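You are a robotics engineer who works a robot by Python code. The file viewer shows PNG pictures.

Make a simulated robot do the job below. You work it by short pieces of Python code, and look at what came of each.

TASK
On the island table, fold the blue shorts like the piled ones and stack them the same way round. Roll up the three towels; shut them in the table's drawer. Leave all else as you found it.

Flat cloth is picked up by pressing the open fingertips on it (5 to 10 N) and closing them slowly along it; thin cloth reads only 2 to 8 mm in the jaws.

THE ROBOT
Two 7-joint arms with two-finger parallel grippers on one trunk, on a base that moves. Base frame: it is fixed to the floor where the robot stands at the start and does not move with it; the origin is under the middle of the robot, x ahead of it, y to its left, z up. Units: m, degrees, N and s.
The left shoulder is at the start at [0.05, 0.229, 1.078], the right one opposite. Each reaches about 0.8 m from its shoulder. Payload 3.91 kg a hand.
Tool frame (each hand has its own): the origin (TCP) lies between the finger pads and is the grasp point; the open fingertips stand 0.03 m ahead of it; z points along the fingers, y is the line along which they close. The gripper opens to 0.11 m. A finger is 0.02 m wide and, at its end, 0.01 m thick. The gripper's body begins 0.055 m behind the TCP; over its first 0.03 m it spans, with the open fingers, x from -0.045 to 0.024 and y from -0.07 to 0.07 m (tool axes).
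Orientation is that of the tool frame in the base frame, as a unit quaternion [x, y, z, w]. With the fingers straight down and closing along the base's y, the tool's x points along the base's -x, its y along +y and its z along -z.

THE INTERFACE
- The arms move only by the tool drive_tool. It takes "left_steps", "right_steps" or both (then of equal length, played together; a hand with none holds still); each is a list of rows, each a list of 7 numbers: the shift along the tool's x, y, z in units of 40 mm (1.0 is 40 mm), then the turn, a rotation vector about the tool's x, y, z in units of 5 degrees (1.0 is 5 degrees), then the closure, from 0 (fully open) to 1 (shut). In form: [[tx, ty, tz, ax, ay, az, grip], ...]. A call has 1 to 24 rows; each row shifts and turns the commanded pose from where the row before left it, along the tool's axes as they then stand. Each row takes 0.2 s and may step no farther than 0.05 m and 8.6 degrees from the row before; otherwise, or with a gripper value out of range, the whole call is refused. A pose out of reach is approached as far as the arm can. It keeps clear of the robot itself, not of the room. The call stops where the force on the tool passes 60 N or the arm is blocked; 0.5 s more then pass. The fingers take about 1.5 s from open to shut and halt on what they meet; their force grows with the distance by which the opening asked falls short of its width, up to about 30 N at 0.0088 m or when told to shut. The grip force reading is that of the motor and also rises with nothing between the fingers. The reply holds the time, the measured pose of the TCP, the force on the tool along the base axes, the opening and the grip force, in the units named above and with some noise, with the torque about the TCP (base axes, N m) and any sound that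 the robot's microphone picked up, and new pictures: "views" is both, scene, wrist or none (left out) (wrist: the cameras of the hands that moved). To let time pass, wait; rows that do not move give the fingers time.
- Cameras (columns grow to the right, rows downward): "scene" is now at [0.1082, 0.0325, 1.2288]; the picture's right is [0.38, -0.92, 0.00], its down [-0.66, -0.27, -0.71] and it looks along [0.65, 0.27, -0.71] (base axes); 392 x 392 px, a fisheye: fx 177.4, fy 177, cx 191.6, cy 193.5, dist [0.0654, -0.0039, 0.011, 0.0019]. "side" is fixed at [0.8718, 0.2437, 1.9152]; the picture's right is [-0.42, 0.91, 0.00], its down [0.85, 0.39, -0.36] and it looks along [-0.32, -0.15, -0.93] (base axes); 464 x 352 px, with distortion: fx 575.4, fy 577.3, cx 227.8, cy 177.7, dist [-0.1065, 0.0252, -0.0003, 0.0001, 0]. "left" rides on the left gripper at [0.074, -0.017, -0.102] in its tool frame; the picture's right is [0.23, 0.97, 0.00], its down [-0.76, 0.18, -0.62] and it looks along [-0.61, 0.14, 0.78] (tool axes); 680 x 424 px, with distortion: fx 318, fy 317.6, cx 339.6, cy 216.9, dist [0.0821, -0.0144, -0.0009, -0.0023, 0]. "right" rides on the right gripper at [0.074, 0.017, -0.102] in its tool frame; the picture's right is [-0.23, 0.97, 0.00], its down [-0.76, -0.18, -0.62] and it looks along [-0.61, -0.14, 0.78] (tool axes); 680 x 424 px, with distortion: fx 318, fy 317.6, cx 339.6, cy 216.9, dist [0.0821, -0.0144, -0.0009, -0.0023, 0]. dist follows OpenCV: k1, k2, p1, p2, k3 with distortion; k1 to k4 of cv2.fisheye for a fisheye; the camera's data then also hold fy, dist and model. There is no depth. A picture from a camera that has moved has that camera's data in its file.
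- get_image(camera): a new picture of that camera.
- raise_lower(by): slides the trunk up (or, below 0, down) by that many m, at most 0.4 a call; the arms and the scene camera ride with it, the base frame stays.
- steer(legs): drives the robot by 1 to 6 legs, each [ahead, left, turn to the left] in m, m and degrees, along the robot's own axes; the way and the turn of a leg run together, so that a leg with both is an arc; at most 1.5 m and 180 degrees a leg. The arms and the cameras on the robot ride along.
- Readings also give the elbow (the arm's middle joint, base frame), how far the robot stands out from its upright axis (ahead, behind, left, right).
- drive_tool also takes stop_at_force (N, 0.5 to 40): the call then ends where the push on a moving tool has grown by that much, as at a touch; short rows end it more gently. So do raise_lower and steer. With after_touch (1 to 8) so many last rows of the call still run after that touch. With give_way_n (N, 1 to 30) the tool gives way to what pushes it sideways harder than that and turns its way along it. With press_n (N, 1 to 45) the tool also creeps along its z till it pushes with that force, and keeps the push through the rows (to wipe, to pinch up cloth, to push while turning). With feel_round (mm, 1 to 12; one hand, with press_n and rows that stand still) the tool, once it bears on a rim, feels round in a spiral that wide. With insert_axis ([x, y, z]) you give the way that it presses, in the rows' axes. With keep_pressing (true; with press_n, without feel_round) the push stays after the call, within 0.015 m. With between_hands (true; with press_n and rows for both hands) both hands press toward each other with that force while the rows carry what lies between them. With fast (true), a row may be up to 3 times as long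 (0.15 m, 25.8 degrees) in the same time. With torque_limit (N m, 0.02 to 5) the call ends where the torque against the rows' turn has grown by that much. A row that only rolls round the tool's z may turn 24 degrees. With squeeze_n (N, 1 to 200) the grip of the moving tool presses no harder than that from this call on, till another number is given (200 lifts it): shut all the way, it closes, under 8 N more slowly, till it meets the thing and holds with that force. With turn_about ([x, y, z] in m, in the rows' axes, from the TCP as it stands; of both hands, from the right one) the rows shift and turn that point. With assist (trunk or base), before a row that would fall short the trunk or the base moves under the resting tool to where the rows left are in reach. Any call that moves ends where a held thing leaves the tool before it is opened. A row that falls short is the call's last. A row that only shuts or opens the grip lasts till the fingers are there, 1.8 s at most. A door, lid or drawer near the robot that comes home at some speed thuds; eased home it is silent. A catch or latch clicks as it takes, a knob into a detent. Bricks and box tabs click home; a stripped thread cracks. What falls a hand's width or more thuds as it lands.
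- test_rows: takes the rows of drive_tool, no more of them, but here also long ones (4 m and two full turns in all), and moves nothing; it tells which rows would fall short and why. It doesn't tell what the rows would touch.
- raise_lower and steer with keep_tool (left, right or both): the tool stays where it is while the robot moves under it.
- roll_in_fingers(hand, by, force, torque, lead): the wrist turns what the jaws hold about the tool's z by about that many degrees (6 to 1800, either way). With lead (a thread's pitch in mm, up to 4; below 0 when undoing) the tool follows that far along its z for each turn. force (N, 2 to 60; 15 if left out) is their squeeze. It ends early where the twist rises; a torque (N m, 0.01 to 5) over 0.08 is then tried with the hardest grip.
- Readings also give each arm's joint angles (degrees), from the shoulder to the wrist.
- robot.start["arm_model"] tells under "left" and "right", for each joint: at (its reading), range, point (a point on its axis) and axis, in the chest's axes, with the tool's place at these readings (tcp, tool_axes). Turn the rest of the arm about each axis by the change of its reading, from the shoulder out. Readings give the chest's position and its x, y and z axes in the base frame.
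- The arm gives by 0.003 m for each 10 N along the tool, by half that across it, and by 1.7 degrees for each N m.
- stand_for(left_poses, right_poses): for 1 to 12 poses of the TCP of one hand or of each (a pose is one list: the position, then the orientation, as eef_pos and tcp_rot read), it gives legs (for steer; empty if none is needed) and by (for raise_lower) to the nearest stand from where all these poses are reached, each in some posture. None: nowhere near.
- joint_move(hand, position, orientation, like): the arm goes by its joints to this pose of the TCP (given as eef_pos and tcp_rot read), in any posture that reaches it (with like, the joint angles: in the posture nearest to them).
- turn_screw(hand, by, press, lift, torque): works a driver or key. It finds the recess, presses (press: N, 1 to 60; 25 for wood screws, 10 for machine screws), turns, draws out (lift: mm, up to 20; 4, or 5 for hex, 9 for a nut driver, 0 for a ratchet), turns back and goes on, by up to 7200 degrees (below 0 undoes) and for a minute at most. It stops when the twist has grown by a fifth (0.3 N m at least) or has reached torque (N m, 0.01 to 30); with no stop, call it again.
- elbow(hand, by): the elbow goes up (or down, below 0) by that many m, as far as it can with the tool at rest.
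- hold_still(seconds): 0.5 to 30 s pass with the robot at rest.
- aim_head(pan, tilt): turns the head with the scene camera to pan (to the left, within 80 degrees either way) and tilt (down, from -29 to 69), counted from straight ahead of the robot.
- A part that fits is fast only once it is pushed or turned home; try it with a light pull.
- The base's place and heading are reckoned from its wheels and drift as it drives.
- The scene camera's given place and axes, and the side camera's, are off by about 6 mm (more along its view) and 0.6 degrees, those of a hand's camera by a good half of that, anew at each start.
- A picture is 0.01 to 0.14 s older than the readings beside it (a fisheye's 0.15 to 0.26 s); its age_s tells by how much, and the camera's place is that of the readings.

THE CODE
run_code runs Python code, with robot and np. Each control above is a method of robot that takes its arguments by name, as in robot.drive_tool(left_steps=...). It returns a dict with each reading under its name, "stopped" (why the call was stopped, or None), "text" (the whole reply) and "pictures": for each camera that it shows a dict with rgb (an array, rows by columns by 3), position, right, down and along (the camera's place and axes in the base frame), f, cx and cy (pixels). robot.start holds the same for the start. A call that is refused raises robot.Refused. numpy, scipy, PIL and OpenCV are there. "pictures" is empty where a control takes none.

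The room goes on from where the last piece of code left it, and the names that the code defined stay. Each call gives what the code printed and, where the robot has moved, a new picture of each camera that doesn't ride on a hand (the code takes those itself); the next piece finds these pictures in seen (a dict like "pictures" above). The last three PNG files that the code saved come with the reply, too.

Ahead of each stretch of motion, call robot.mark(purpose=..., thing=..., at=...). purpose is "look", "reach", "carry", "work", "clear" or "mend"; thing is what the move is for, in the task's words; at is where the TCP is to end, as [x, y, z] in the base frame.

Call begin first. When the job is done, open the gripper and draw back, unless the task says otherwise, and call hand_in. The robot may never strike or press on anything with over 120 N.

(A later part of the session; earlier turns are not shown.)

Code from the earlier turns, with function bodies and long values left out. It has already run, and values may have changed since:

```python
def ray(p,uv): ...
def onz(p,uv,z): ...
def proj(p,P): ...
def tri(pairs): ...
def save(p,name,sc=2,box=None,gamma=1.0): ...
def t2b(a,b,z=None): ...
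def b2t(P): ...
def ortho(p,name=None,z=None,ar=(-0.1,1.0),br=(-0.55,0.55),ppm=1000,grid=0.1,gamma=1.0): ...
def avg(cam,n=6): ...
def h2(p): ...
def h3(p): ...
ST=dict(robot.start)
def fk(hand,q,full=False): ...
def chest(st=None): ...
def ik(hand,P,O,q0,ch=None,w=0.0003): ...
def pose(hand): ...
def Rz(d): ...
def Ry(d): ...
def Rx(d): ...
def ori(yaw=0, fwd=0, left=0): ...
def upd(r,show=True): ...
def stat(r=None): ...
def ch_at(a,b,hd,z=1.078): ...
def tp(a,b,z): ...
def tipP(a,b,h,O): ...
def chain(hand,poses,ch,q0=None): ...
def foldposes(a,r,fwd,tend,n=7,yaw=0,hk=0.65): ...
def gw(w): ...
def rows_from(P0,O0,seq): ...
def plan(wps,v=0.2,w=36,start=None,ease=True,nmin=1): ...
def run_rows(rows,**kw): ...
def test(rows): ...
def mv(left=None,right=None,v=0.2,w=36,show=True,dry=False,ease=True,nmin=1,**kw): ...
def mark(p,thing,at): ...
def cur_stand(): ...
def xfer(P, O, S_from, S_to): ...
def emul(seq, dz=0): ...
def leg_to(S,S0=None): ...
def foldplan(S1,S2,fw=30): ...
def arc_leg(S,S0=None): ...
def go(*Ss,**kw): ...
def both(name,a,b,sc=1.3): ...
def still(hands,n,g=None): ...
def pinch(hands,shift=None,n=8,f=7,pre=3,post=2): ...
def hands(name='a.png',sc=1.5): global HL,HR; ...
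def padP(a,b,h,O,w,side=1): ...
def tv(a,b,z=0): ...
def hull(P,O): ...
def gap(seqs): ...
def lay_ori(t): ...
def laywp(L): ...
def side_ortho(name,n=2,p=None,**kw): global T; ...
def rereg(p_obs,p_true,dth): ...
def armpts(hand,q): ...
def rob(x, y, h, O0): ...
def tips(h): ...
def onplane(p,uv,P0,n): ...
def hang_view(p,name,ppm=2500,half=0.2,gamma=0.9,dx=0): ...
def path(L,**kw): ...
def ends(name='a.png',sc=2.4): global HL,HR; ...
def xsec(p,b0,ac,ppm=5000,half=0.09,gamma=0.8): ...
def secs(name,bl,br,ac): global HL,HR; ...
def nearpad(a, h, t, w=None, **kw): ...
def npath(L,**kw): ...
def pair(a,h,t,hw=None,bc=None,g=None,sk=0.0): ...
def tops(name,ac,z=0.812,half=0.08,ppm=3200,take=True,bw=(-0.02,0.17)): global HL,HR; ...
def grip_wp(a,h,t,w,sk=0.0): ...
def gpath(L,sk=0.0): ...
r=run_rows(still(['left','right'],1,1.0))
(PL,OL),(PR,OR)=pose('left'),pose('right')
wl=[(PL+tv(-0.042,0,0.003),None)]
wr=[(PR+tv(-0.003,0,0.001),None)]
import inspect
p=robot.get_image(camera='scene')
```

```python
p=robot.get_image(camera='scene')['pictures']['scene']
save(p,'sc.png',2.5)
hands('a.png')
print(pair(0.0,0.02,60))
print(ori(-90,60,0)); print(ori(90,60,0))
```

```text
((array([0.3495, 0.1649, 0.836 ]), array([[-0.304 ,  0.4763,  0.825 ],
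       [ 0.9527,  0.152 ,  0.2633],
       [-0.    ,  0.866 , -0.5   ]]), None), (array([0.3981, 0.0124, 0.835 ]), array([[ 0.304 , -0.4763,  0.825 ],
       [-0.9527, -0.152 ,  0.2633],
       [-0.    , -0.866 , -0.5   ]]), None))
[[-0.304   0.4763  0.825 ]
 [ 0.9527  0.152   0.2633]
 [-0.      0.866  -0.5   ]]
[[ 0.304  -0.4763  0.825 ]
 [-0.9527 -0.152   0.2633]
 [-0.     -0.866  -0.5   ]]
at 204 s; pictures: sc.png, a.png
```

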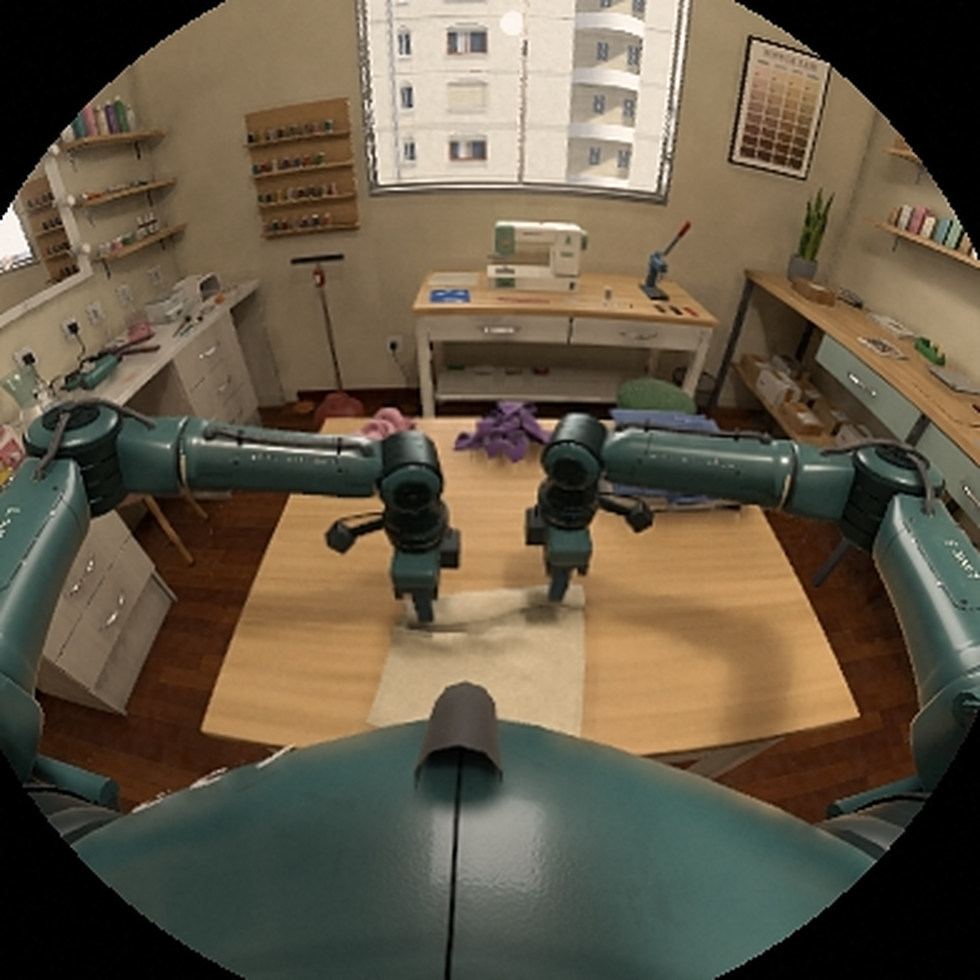

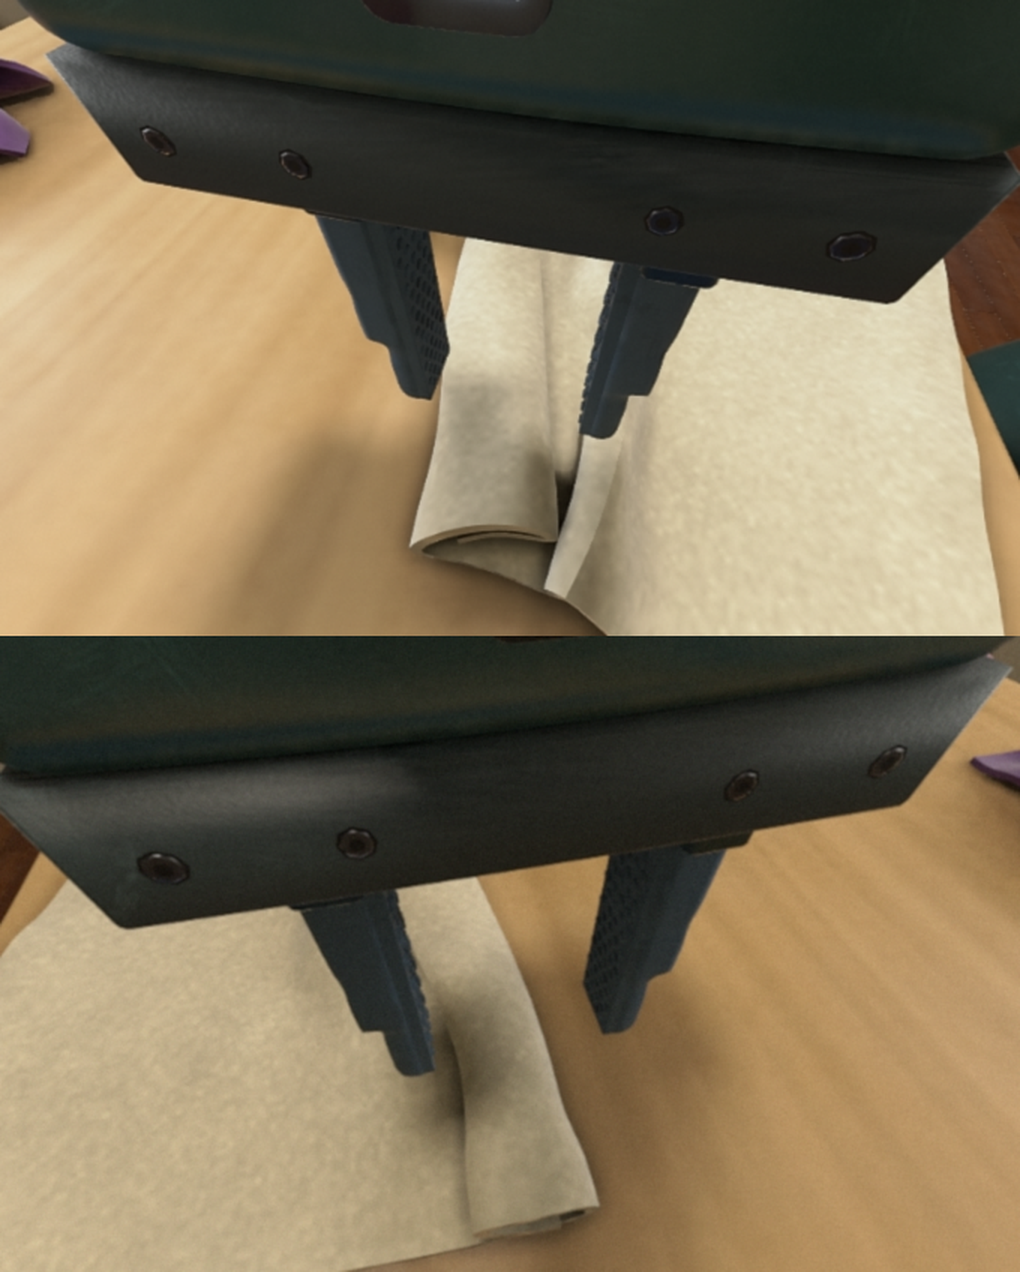

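```python
am=robot.start['arm_model']
import dis
print(am['left']['range'])
print(ST['left_joint angles'],ST['right_joint angles'], ST['trunk travel left (down, up)'], ST['chest position'])
q0=np.array(ST['left_joint angles'])
O=ori(-90,0,0)
r=ik('left',pose('left')[0],O,q0); print(r)
dis.dis(grip_wp)
```

```text
[[-66.0, 170.0], [-23.0, 147.0], [-147.0, 147.0], [2.0, 144.0], [-164.0, 164.0], [-115.0, 115.0], [-172.0, 172.0]]
[87.0, 24.1, -105.8, 99.4, 84.2, -73.4, -14.2] [79.2, 29.4, -95.9, 96.0, 79.2, -80.0, -21.1] [-0.407, 0.096] [0.1727, 0.0358, 1.1867]
(array([  87.1051,   23.9258, -105.896 ,   99.2651,   84.4424,  -73.6181,  -14.3972]), np.float64(4.119970502120166e-09), np.float64(1.703590588118798e-06))
  3           RESUME                   0
              LOAD_GLOBAL              1 (pair + NULL)
              LOAD_FAST_LOAD_FAST      1 (a, h)
              LOAD_FAST                2 (t)
              LOAD_GLOBAL              3 (gw + NULL)
              LOAD_FAST                3 (w)
              CALL                     1
              LOAD_FAST                4 (sk)
              LOAD_CONST               1 (('g', 'sk'))
              CALL_KW                  5
              RETURN_VALUE
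at 204 s; pictures: none, as the robot has not moved
```

```python
q0=np.array(ST['left_joint angles'])
HWt=0.075
rg=np.array(am['left']['range'])
for z in (1.06,1.12,1.187):
  for A in (-0.37,-0.40,-0.43):
    ch=ch_at(A,0.08,0,z)
    out=[]
    for sgn in (-1,1):
        q=q0.copy()
        for t in np.arange(0,95 if sgn>0 else -75,sgn*5):
            P,O,_=pair(0.0,0.015,t)[0]
            q,e,er=ik('left',P,O,q,ch)
            m=np.minimum(q-rg[:,0],rg[:,1]-q).min()
            if e>0.002 or er>0.5: break
            last=(t,np.round(q).astype(int).tolist())
        out.append(last)
    print(z,A,out)
```

```text
1.06 -0.37 [(np.int64(-65), [89, 6, -124, 54, 153, -113, -49]), (np.int64(70), [102, -10, -144, 138, 28, -113, 73])]
1.06 -0.4 [(np.int64(-60), [92, 1, -133, 46, 157, -113, -56]), (np.int64(70), [92, 9, -135, 135, 10, -113, 49])]
1.06 -0.43 [(np.int64(-55), [93, -4, -142, 37, 162, -113, -62]), (np.int64(90), [66, 23, -124, 122, -36, -113, 22])]
1.12 -0.37 [(np.int64(-65), [80, 2, -125, 44, 148, -113, -54]), (np.int64(65), [84, 5, -140, 131, 9, -113, 54])]
1.12 -0.4 [(np.int64(-60), [83, -3, -136, 34, 155, -113, -61]), (np.int64(90), [55, 22, -125, 114, -44, -113, 24])]
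1.12 -0.43 [(np.int64(-50), [78, 2, -105, 36, 124, -113, -54]), (np.int64(90), [63, 18, -131, 111, -34, -113, 32])]
1.187 -0.37 [(np.int64(-60), [67, 2, -105, 35, 123, -113, -55]), (np.int64(90), [46, 18, -128, 102, -49, -113, 30])]
1.187 -0.4 [(np.int64(-55), [69, -3, -106, 25, 121, -113, -60]), (np.int64(90), [53, 15, -133, 100, -39, -113, 36])]
1.187 -0.43 [(np.int64(-50), [70, -12, -131, 8, 140, -113, -71]), (np.int64(90), [60, 11, -138, 97, -29, -112, 44])]
at 204 s; pictures: none, as the robot has not moved
```

```python
mark('reach','beige towel',tp(0.03,0.17,0.89))
r=go((-0.40,0.095,0.0))
print(cur_stand())
print(b2t(pose('left')[0]),b2t(pose('right')[0]))
side_ortho('s0.png',ar=(-0.25,0.35),br=(-0.3,0.5),ppm=1400,grid=0.05)
hands('a.png')
```

```text
legs [[-0.167  0.009 -0.9  ]]
l tab [0.0206 0.1613 0.8903] z [ 0.0035 -0.0049 -1.    ] F [0.1, -0.4, 0.4] w 0.0445 gf 0.2 q [  87   24 -106   99   84  -73  -14]
r tab [0.0469 0.0007 0.8861] z [ 0.0016  0.0012 -1.    ] F [0.2, -0.4, -0.4] w 0.0499 gf 0.0 q [ 79  29 -96  96  79 -80 -21]
base [-0.4062  0.0972] 0.0 chest z 1.1867 t 205.8
(np.float64(-0.40619201084381085), np.float64(0.09715035809740677), np.float64(0.0))
[0.0206 0.1613 0.8903] [0.0469 0.0007 0.8861]
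at 206 s; pictures: scene, side, s0.png, a.png
```

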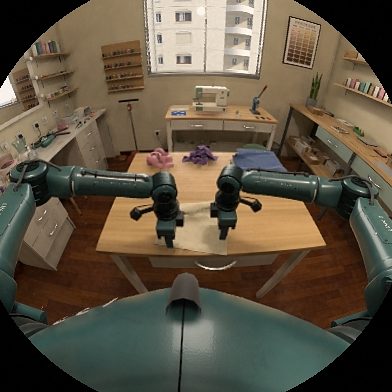

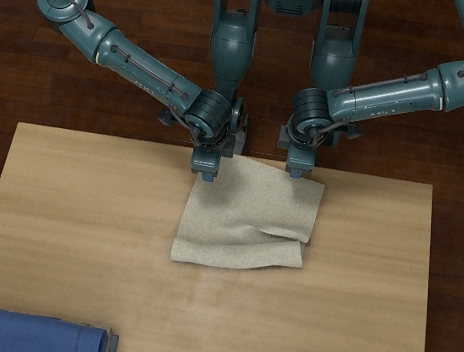

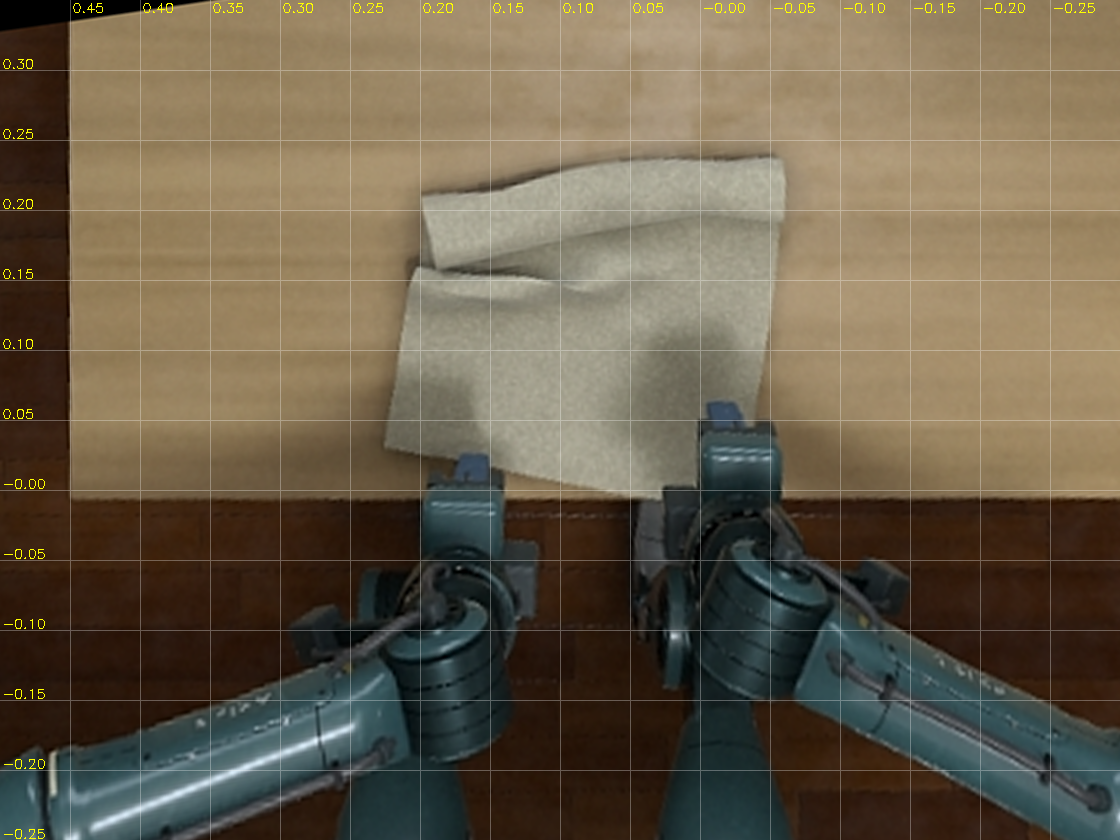

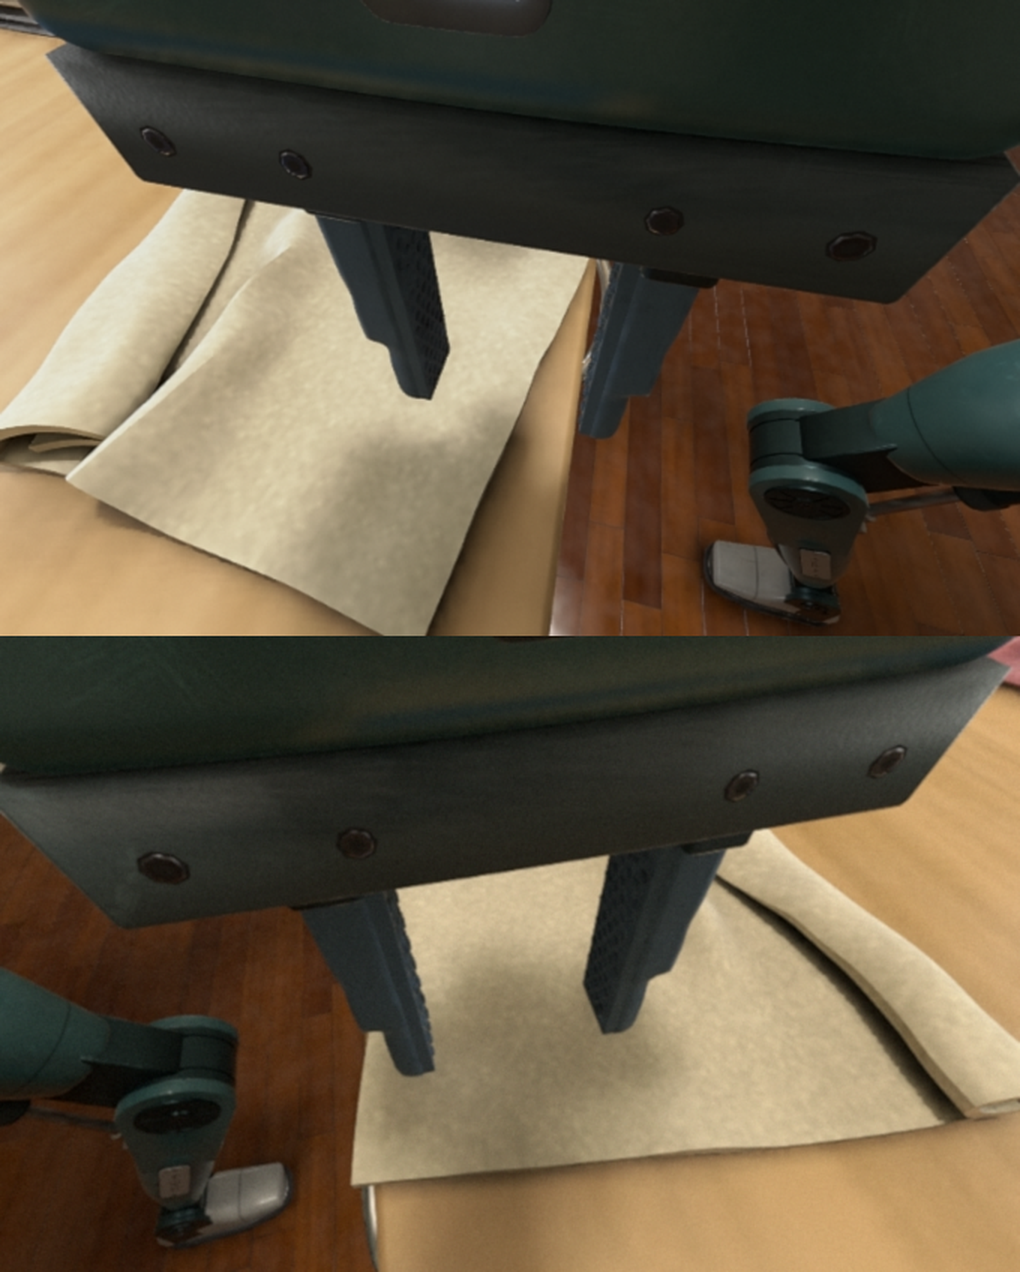

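```python
from PIL import Image
pl=avg('left',2); pr=avg('right',2)
a=ortho(pl,'l.png',z=0.80,ar=(-0.06,0.26),br=(-0.1,0.3),ppm=2000,grid=0.02)
b=ortho(pr,'r.png',z=0.80,ar=(-0.06,0.26),br=(-0.1,0.3),ppm=2000,grid=0.02)
```

```text
at 206 s; pictures: l.png, r.png
```

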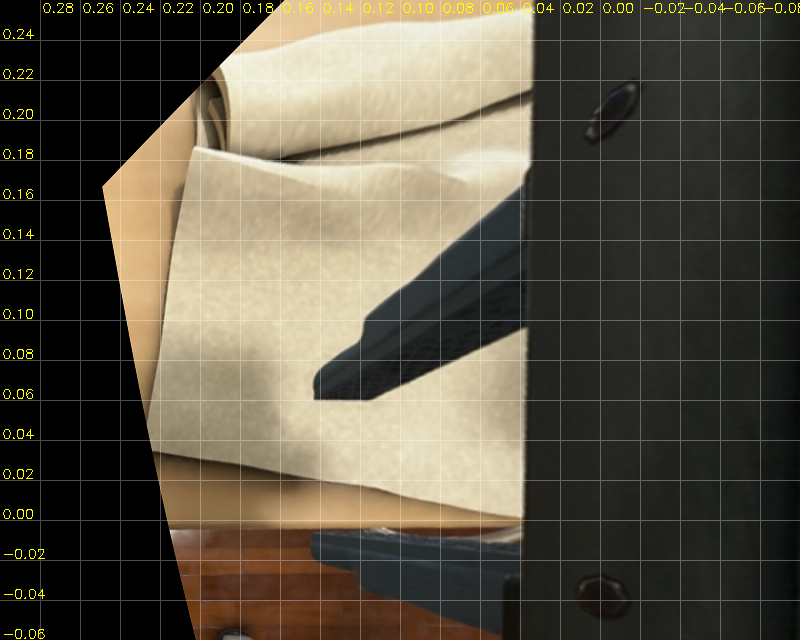

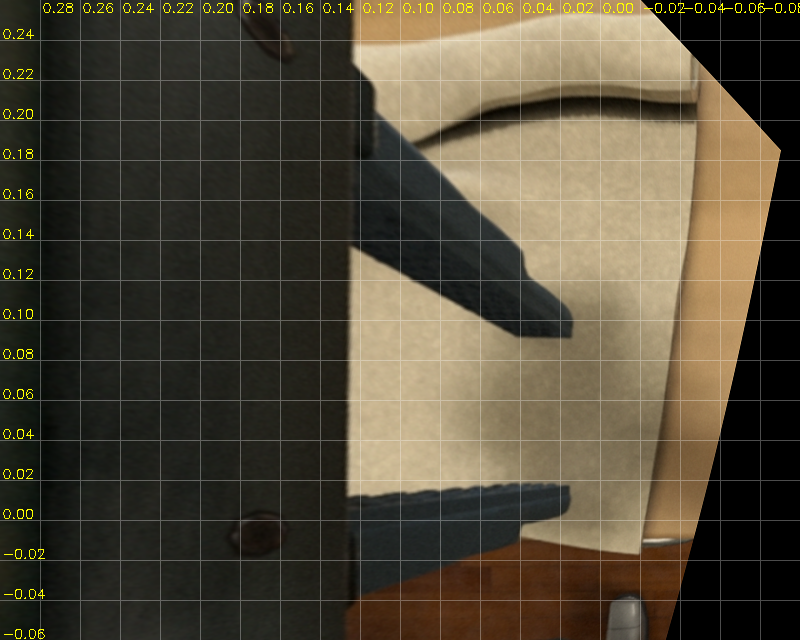

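```python
AE={'left':-0.0045,'right':-0.009}
OL=ori(-100.7,0,0); OR=ori(79.3,0,0)
g=gw(0.014)
mark('reach','beige towel',tipP(0.08,0.185,0.006,OL))
L=[(tipP(0.07,0.182,0.028,OL),OL,g),(tipP(0.08,0.185,0.007,OL),OL,g)]
R=[(tipP(0.044,0.025,0.028,OR),OR,g),(tipP(0.044,0.03,0.006,OR),OR,g)]
r=mv(left=L,right=R,dry=True)
r=mv(left=L,right=R,v=0.12)
mark('work','beige towel',tipP(0.025,0.189,0.004,OL))
OL2=ori(-90,0,0); OR2=ori(90,0,0)
seqs={}
n=7
rows={}
for h,(O1,O2,d) in {'left':(OL,OL2,(-0.055,0.004)),'right':(OR,OR2,(-0.024,0.0))}.items():
    P0,O0=pose(h)
    from scipy.spatial.transform import Rotation as Rot, Slerp
    sl=Slerp([0,1],Rot.from_matrix([O0,O2]))
    s=[0,0,0,0]+list((1-np.cos(np.pi*np.arange(1,n+1)/n))/2)
    seq=[(P0+tv(d[0]*k,d[1]*k,0),sl(k).as_matrix(),g) for k in s]
    rows[h]=rows_from(P0,O0,seq)
r=run_rows(rows,press_n=3)
stat()
side_ortho('s0.png',ar=(-0.25,0.35),br=(-0.3,0.5),ppm=1400,grid=0.05)
hands('a.png')
```

```text
5 rows: every row is in reach
l tab [0.08   0.1852 0.8371] z [-0.0024 -0.0038 -1.    ] F [-0.5, 0.0, 1.1] w 0.0138 gf 0.0 q [  81   22 -106   82   84  -69  -38]
r tab [0.0431 0.03   0.8362] z [-0.0034 -0.002  -1.    ] F [0.1, -0.2, -0.1] w 0.0141 gf 0.2 q [ 73  23 -97  90  75 -77 -10]
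base [-0.4067  0.0972] 0.0 chest z 1.1867 t 207.8
  > left joints allow a turn about the tool's z of: [130.0, -210.0]
  > right joints allow a turn about the tool's z of: [220.0, -160.0]
  err left 0.2 mm 0.3 deg
  err right 0.9 mm 0.3 deg
l tab [0.0253 0.1888 0.8358] z [ 0.0049  0.0035 -1.    ] F [1.3, 0.3, 3.2] w 0.0138 gf 0.1 q [  80   27 -107   96   78  -70  -17]
r tab [0.0196 0.03   0.8333] z [ 0.0088  0.0015 -1.    ] F [1.2, -0.1, 2.5] w 0.0141 gf 0.1 q [ 73  25 -99  96  72 -76 -16]
base [-0.4067  0.0972] 0.0 chest z 1.1867 t 210.6
at 211 s; pictures: scene, side, s0.png, a.png
```

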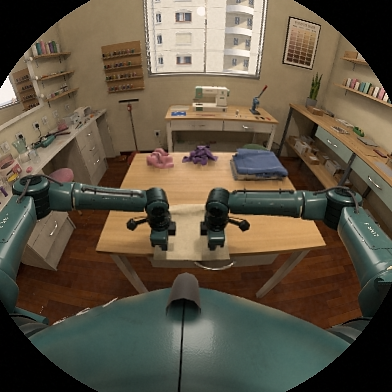

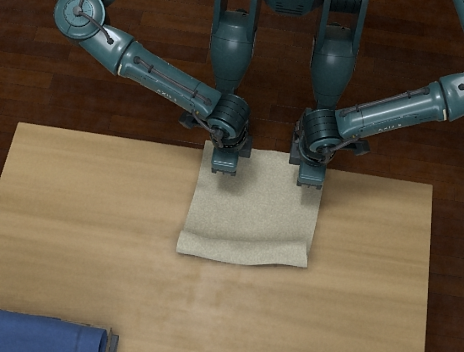

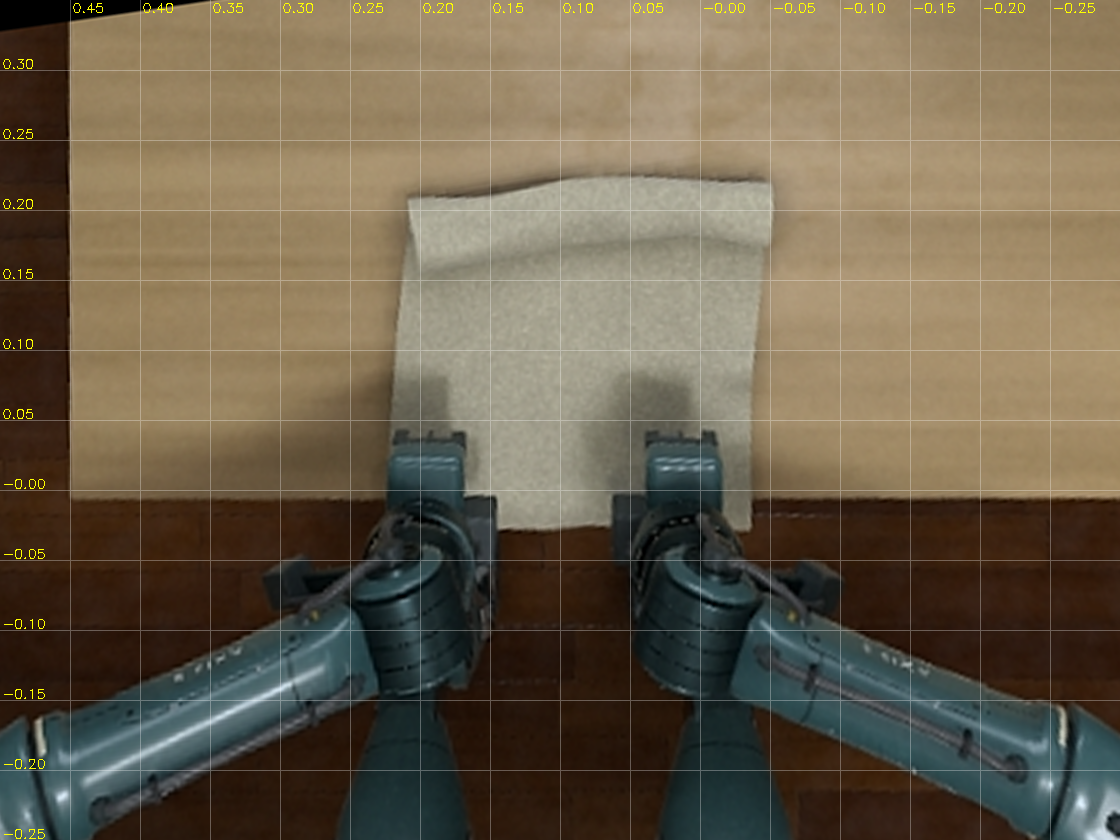

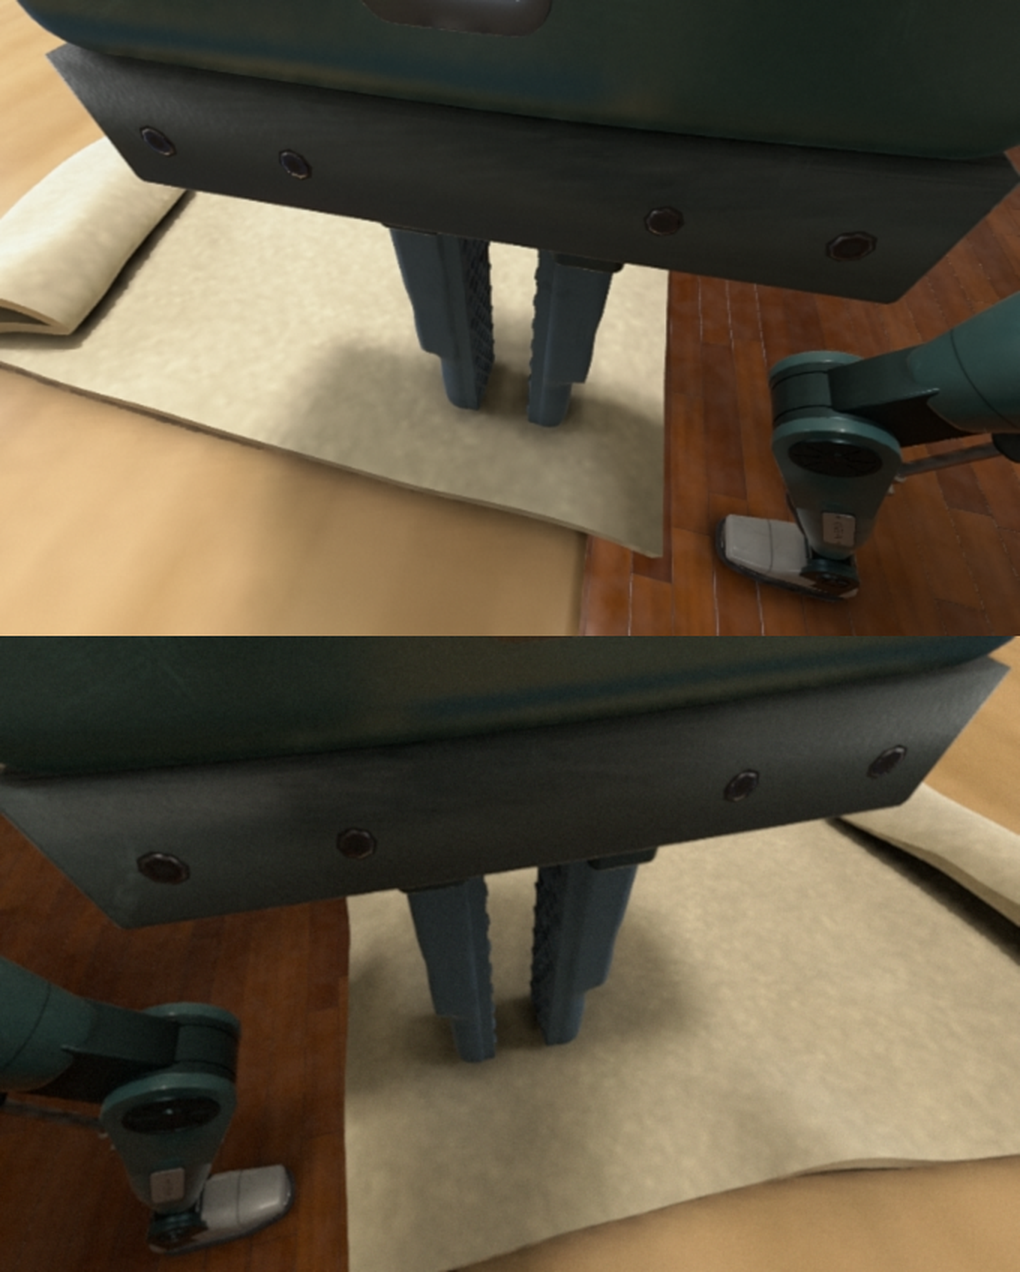

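```python
BC=0.104; HWt=0.075; DZ={'left':0.002,'right':0.0}
def ep(a,h,t,w,da=(0,0),dh=(0,0)):
    """two-hand waypoint; a is counted from the table's front edge in each hand's own frame; fingertip centre"""
    out=[]
    for i,(hd,s) in enumerate((('left',1),('right',-1))):
        O=ori(-90*s,t,0)
        g=None if w is None else (1.0 if w==0 else gw(w))
        out.append((tipP(AE[hd]+a+da[i],BC+s*HWt,h+DZ[hd]+dh[i],O),O,g))
    return out
def epath(L,**kw):
    W=[ep(*x,**kw) for x in L]
    return dict(left=[x[0] for x in W],right=[x[1] for x in W])
p1=epath([(0.022,0.022,10,0.02),(-0.02,0.030,45,0.03),(-0.040,0.012,68,0.032),(-0.034,0.0,75,0.032),(-0.003,0.001,75,0.026)])
r=mv(**p1,dry=True,w=40)
if 'every row' in r['text']:
    mark('reach','beige towel',p1['left'][-1][0])
    r=mv(**p1,w=40,v=0.12)
hands('a.png')
```

```text
12 rows: every row is in reach
l tab [-0.0362  0.1793  0.8092] z [ 0.9661 -0.0026 -0.2582] F [1.4, -0.3, 1.3] w 0.025 gf 0.1 q [  54   21 -127  109  -30 -103   32]
r tab [-0.0414  0.0287  0.8082] z [ 0.964   0.0003 -0.2659] F [-3.3, 3.1, 0.4] w 0.0259 gf 0.1 q [  50   22 -122  109  -33 -102   28]
base [-0.4067  0.0972] 0.0 chest z 1.1872 t 213.7
  > left joints allow a turn about the tool's z of: [220.0, -170.0]
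  > right joints allow a turn about the tool's z of: [170.0, -220.0]
  err left 1.6 mm 0.3 deg
  err right 0.8 mm 0.4 deg
at 214 s; pictures: scene, side, a.png
```

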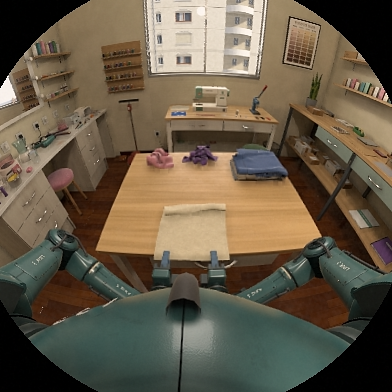

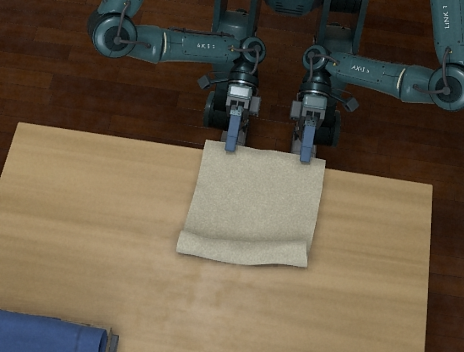

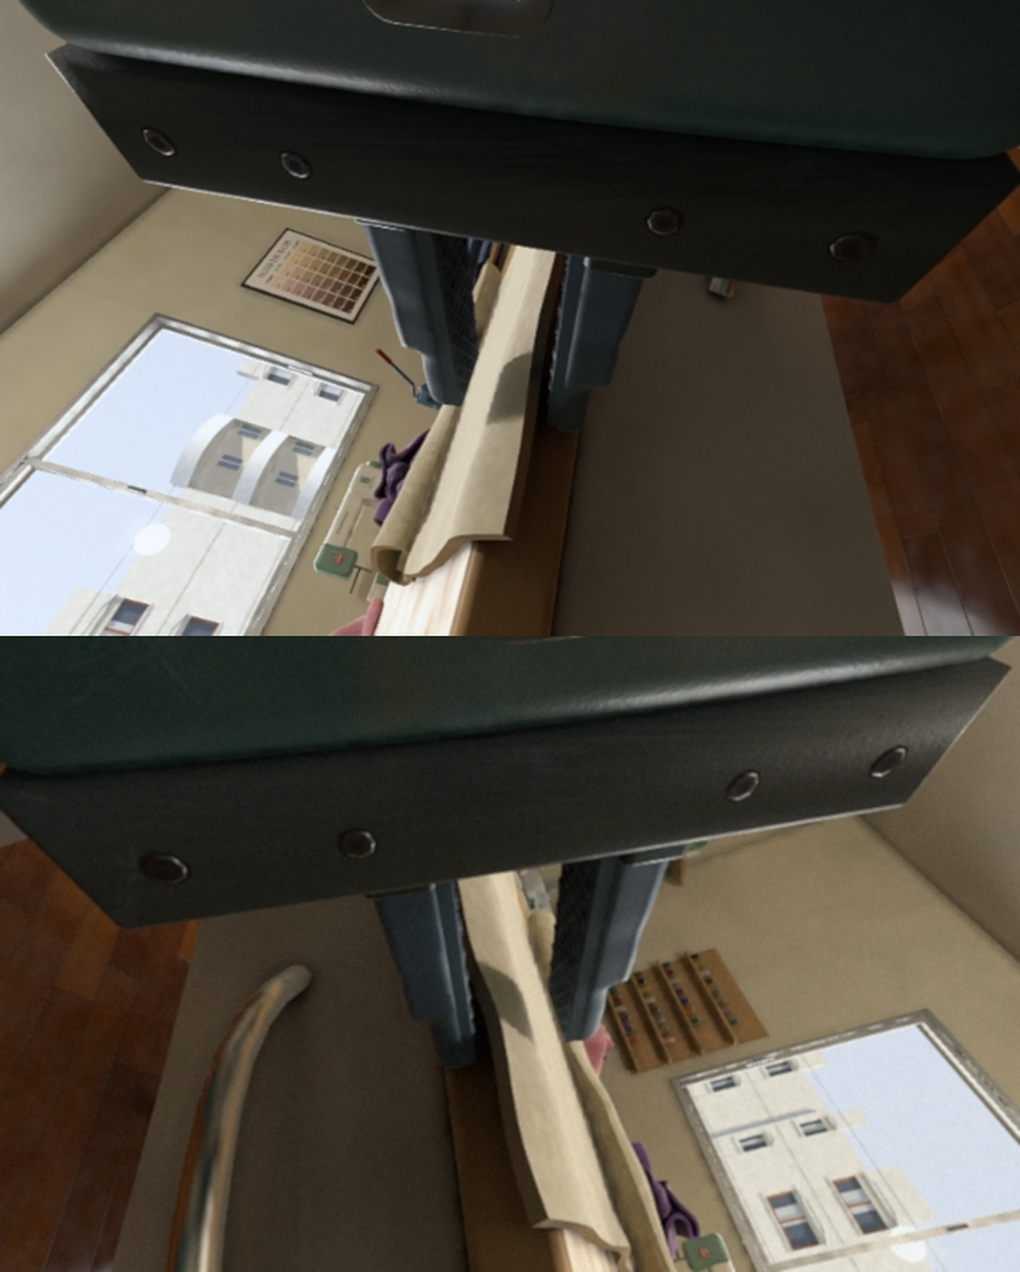

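```python
mark('work','beige towel',ep(0.21,0.37,45,0)[0][0])
r=mv(**epath([(-0.004,0.002,75,0)],da=(0,-0.001)),nmin=4,show=False)
r=still(['left','right'],1,1.0) if False else r
print(ST['left_grip_width'],ST['right_grip_width'],ST['left_grip_force'],ST['right_grip_force'],ST['left_contact_force'],ST['right_contact_force'])
if ST['left_grip_width']<0.008 and ST['right_grip_width']<0.008:
    p2=epath([(0.0,0.03,72,0),(0.05,0.12,62,0),(0.14,0.25,52,0),(0.22,0.37,45,0)])
    r=mv(**p2,dry=True)
    if 'every row' in r['text']:
        r=mv(**p2,v=0.2)
p=robot.get_image(camera='scene')['pictures']['scene']; save(p,'sc.png',4,box=(110,60,290,280))
hands('a.png')
```

```text
0.0026 0.0032 29.4 30.0 [1.8, -0.5, 1.4] [-2.6, 3.8, 3.8]
13 rows: every row is in reach
l tab [0.1929 0.1767 1.1942] z [ 0.7121  0.0005 -0.7021] F [1.3, 0.1, 0.7] w 0.0026 gf 29.8 q [ 94  22 -69  89  52 -91 -31]
r tab [0.1911 0.0305 1.1889] z [ 0.7054  0.0011 -0.7089] F [-2.3, 1.8, -0.1] w 0.0032 gf 30.0 q [ 92  20 -68  89  50 -93 -31]
base [-0.4067  0.0971] 0.0 chest z 1.1869 t 217.9
  > left joints allow a turn about the tool's z of: [150.0, -250.0]
  > right joints allow a turn about the tool's z of: [250.0, -150.0]
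  err left 2.9 mm 0.4 deg
  err right 3.1 mm 0.2 deg
at 218 s; pictures: scene, side, sc.png, a.png
```

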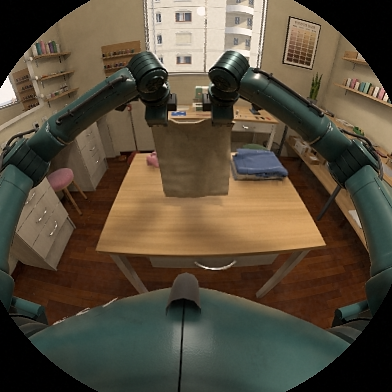

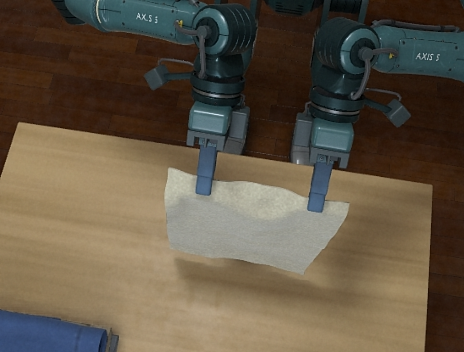

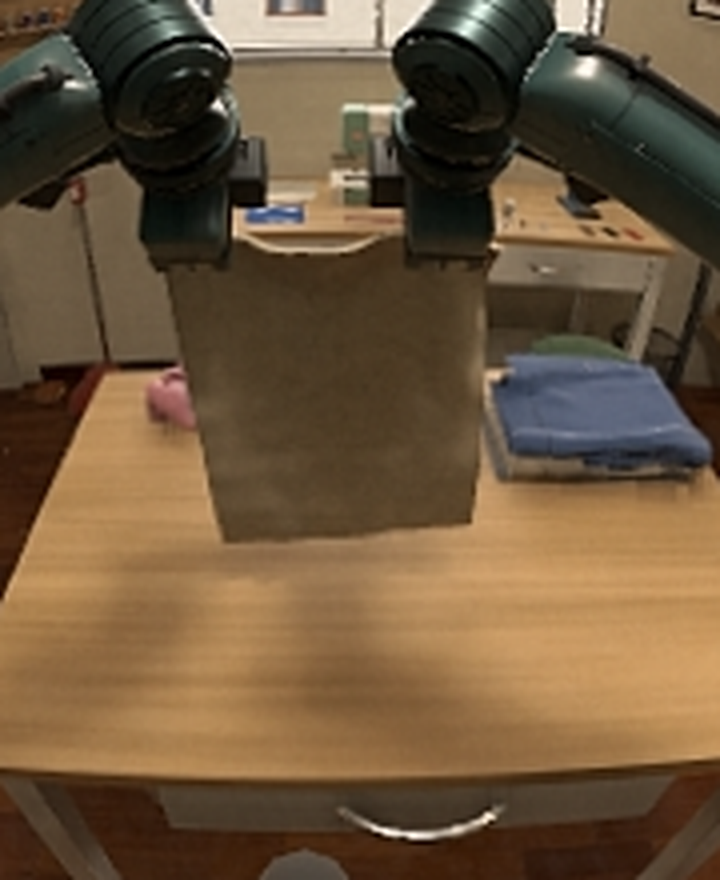

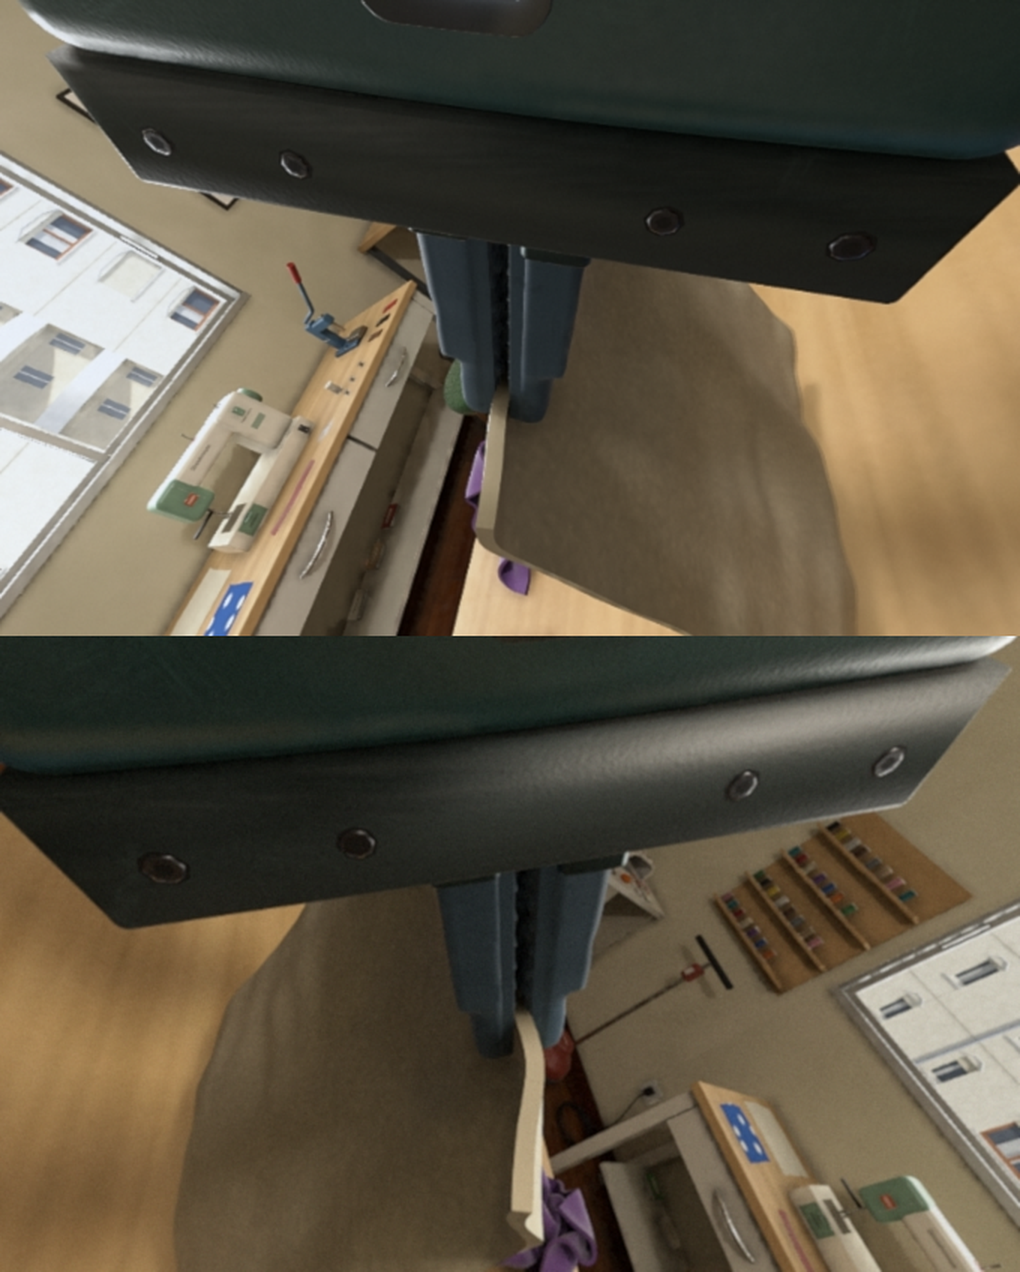

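```python
HWt=0.0755
p3=epath([(0.225,0.315,42,0),(0.18,0.235,30,0),(0.11,0.14,8,0),(0.045,0.065,-20,0),(0.008,0.03,-40,0),(-0.008,0.017,-52,0)])
r=mv(**p3,dry=True,v=0.16)
if 'every row' in r['text']:
    mark('work','beige towel',p3['left'][-1][0])
    r=mv(**p3,v=0.16)
side_ortho('s0.png',ar=(-0.15,0.4),br=(-0.2,0.4),ppm=1400,grid=0.05)
hands('a.png')
```

```text
18 rows: every row is in reach
l tab [0.0101 0.1801 0.8373] z [-0.7872  0.0001 -0.6166] F [-0.9, -0.4, 1.1] w 0.0026 gf 29.8 q [  65    6  -87   41  104 -113  -51]
r tab [0.0057 0.0283 0.836 ] z [-0.7893  0.0005 -0.6141] F [2.2, -2.1, 1.5] w 0.0032 gf 29.7 q [  64    4  -85   41  103 -114  -49]
base [-0.4067  0.0972] 0.0 chest z 1.1873 t 225.1
  > left joints allow a turn about the tool's z of: [120.0, -230.0]
  > right joints allow a turn about the tool's z of: [220.0, -120.0]
  err left 1.2 mm 0.2 deg
  err right 1.1 mm 0.2 deg
at 225 s; pictures: scene, side, s0.png, a.png
```

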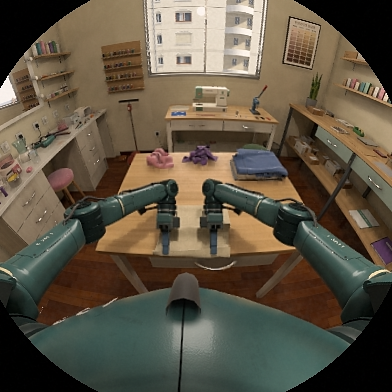

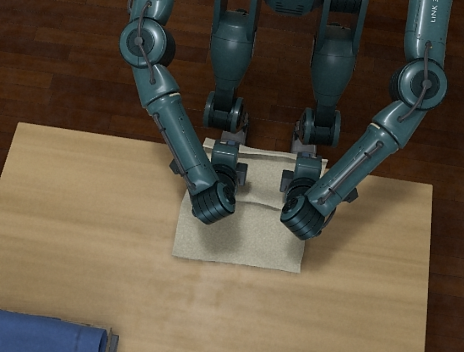

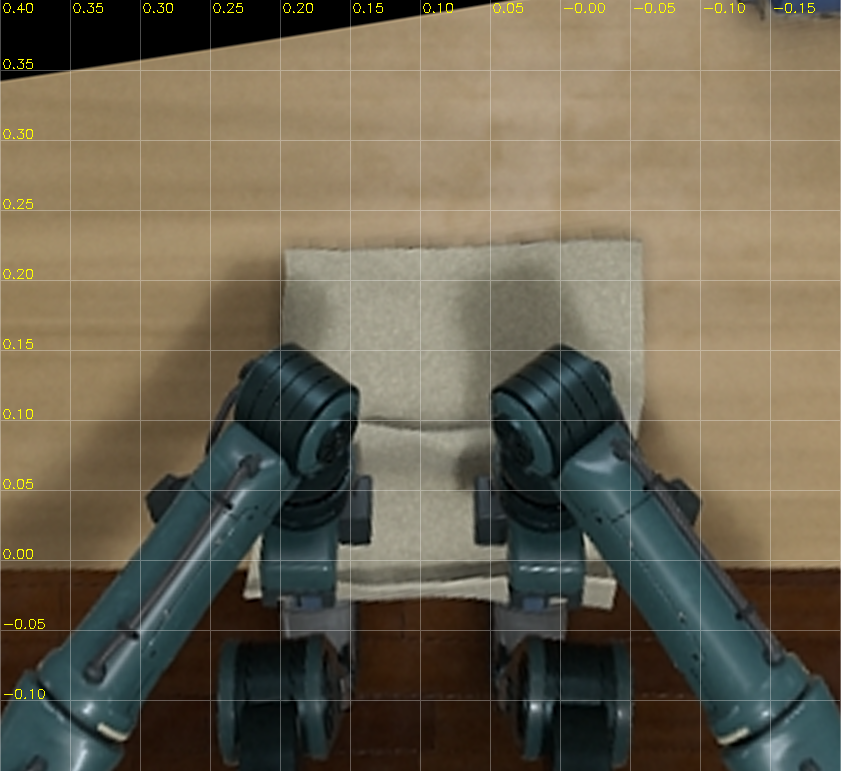

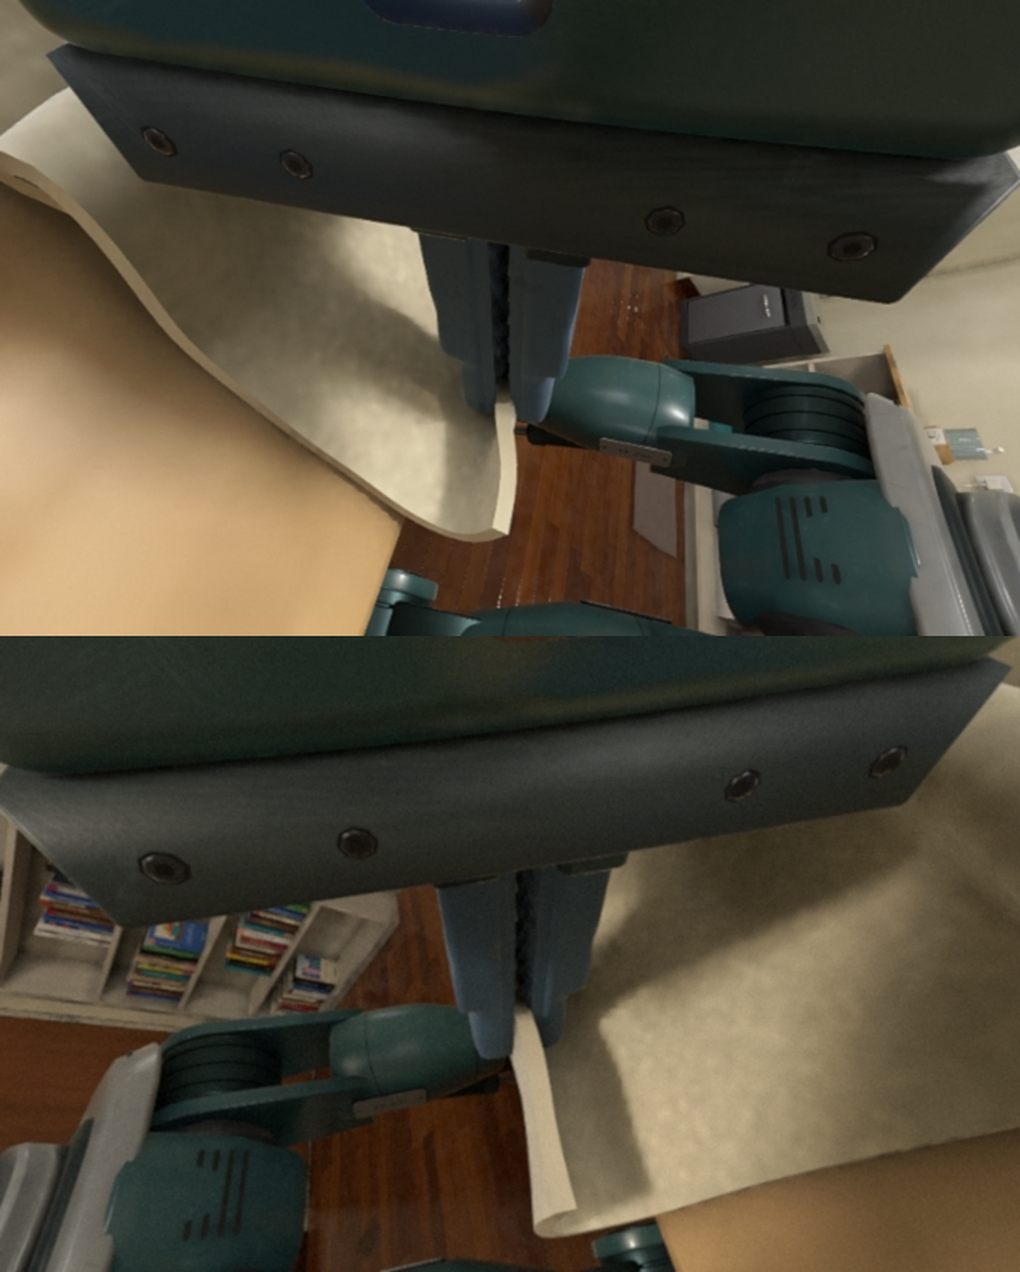

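```python
secs('x.png',0.232,-0.025,0.01)
dis.dis(xsec) if False else None
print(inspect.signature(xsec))
```

```text
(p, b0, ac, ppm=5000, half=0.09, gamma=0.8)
at 225 s; pictures: x.png
```

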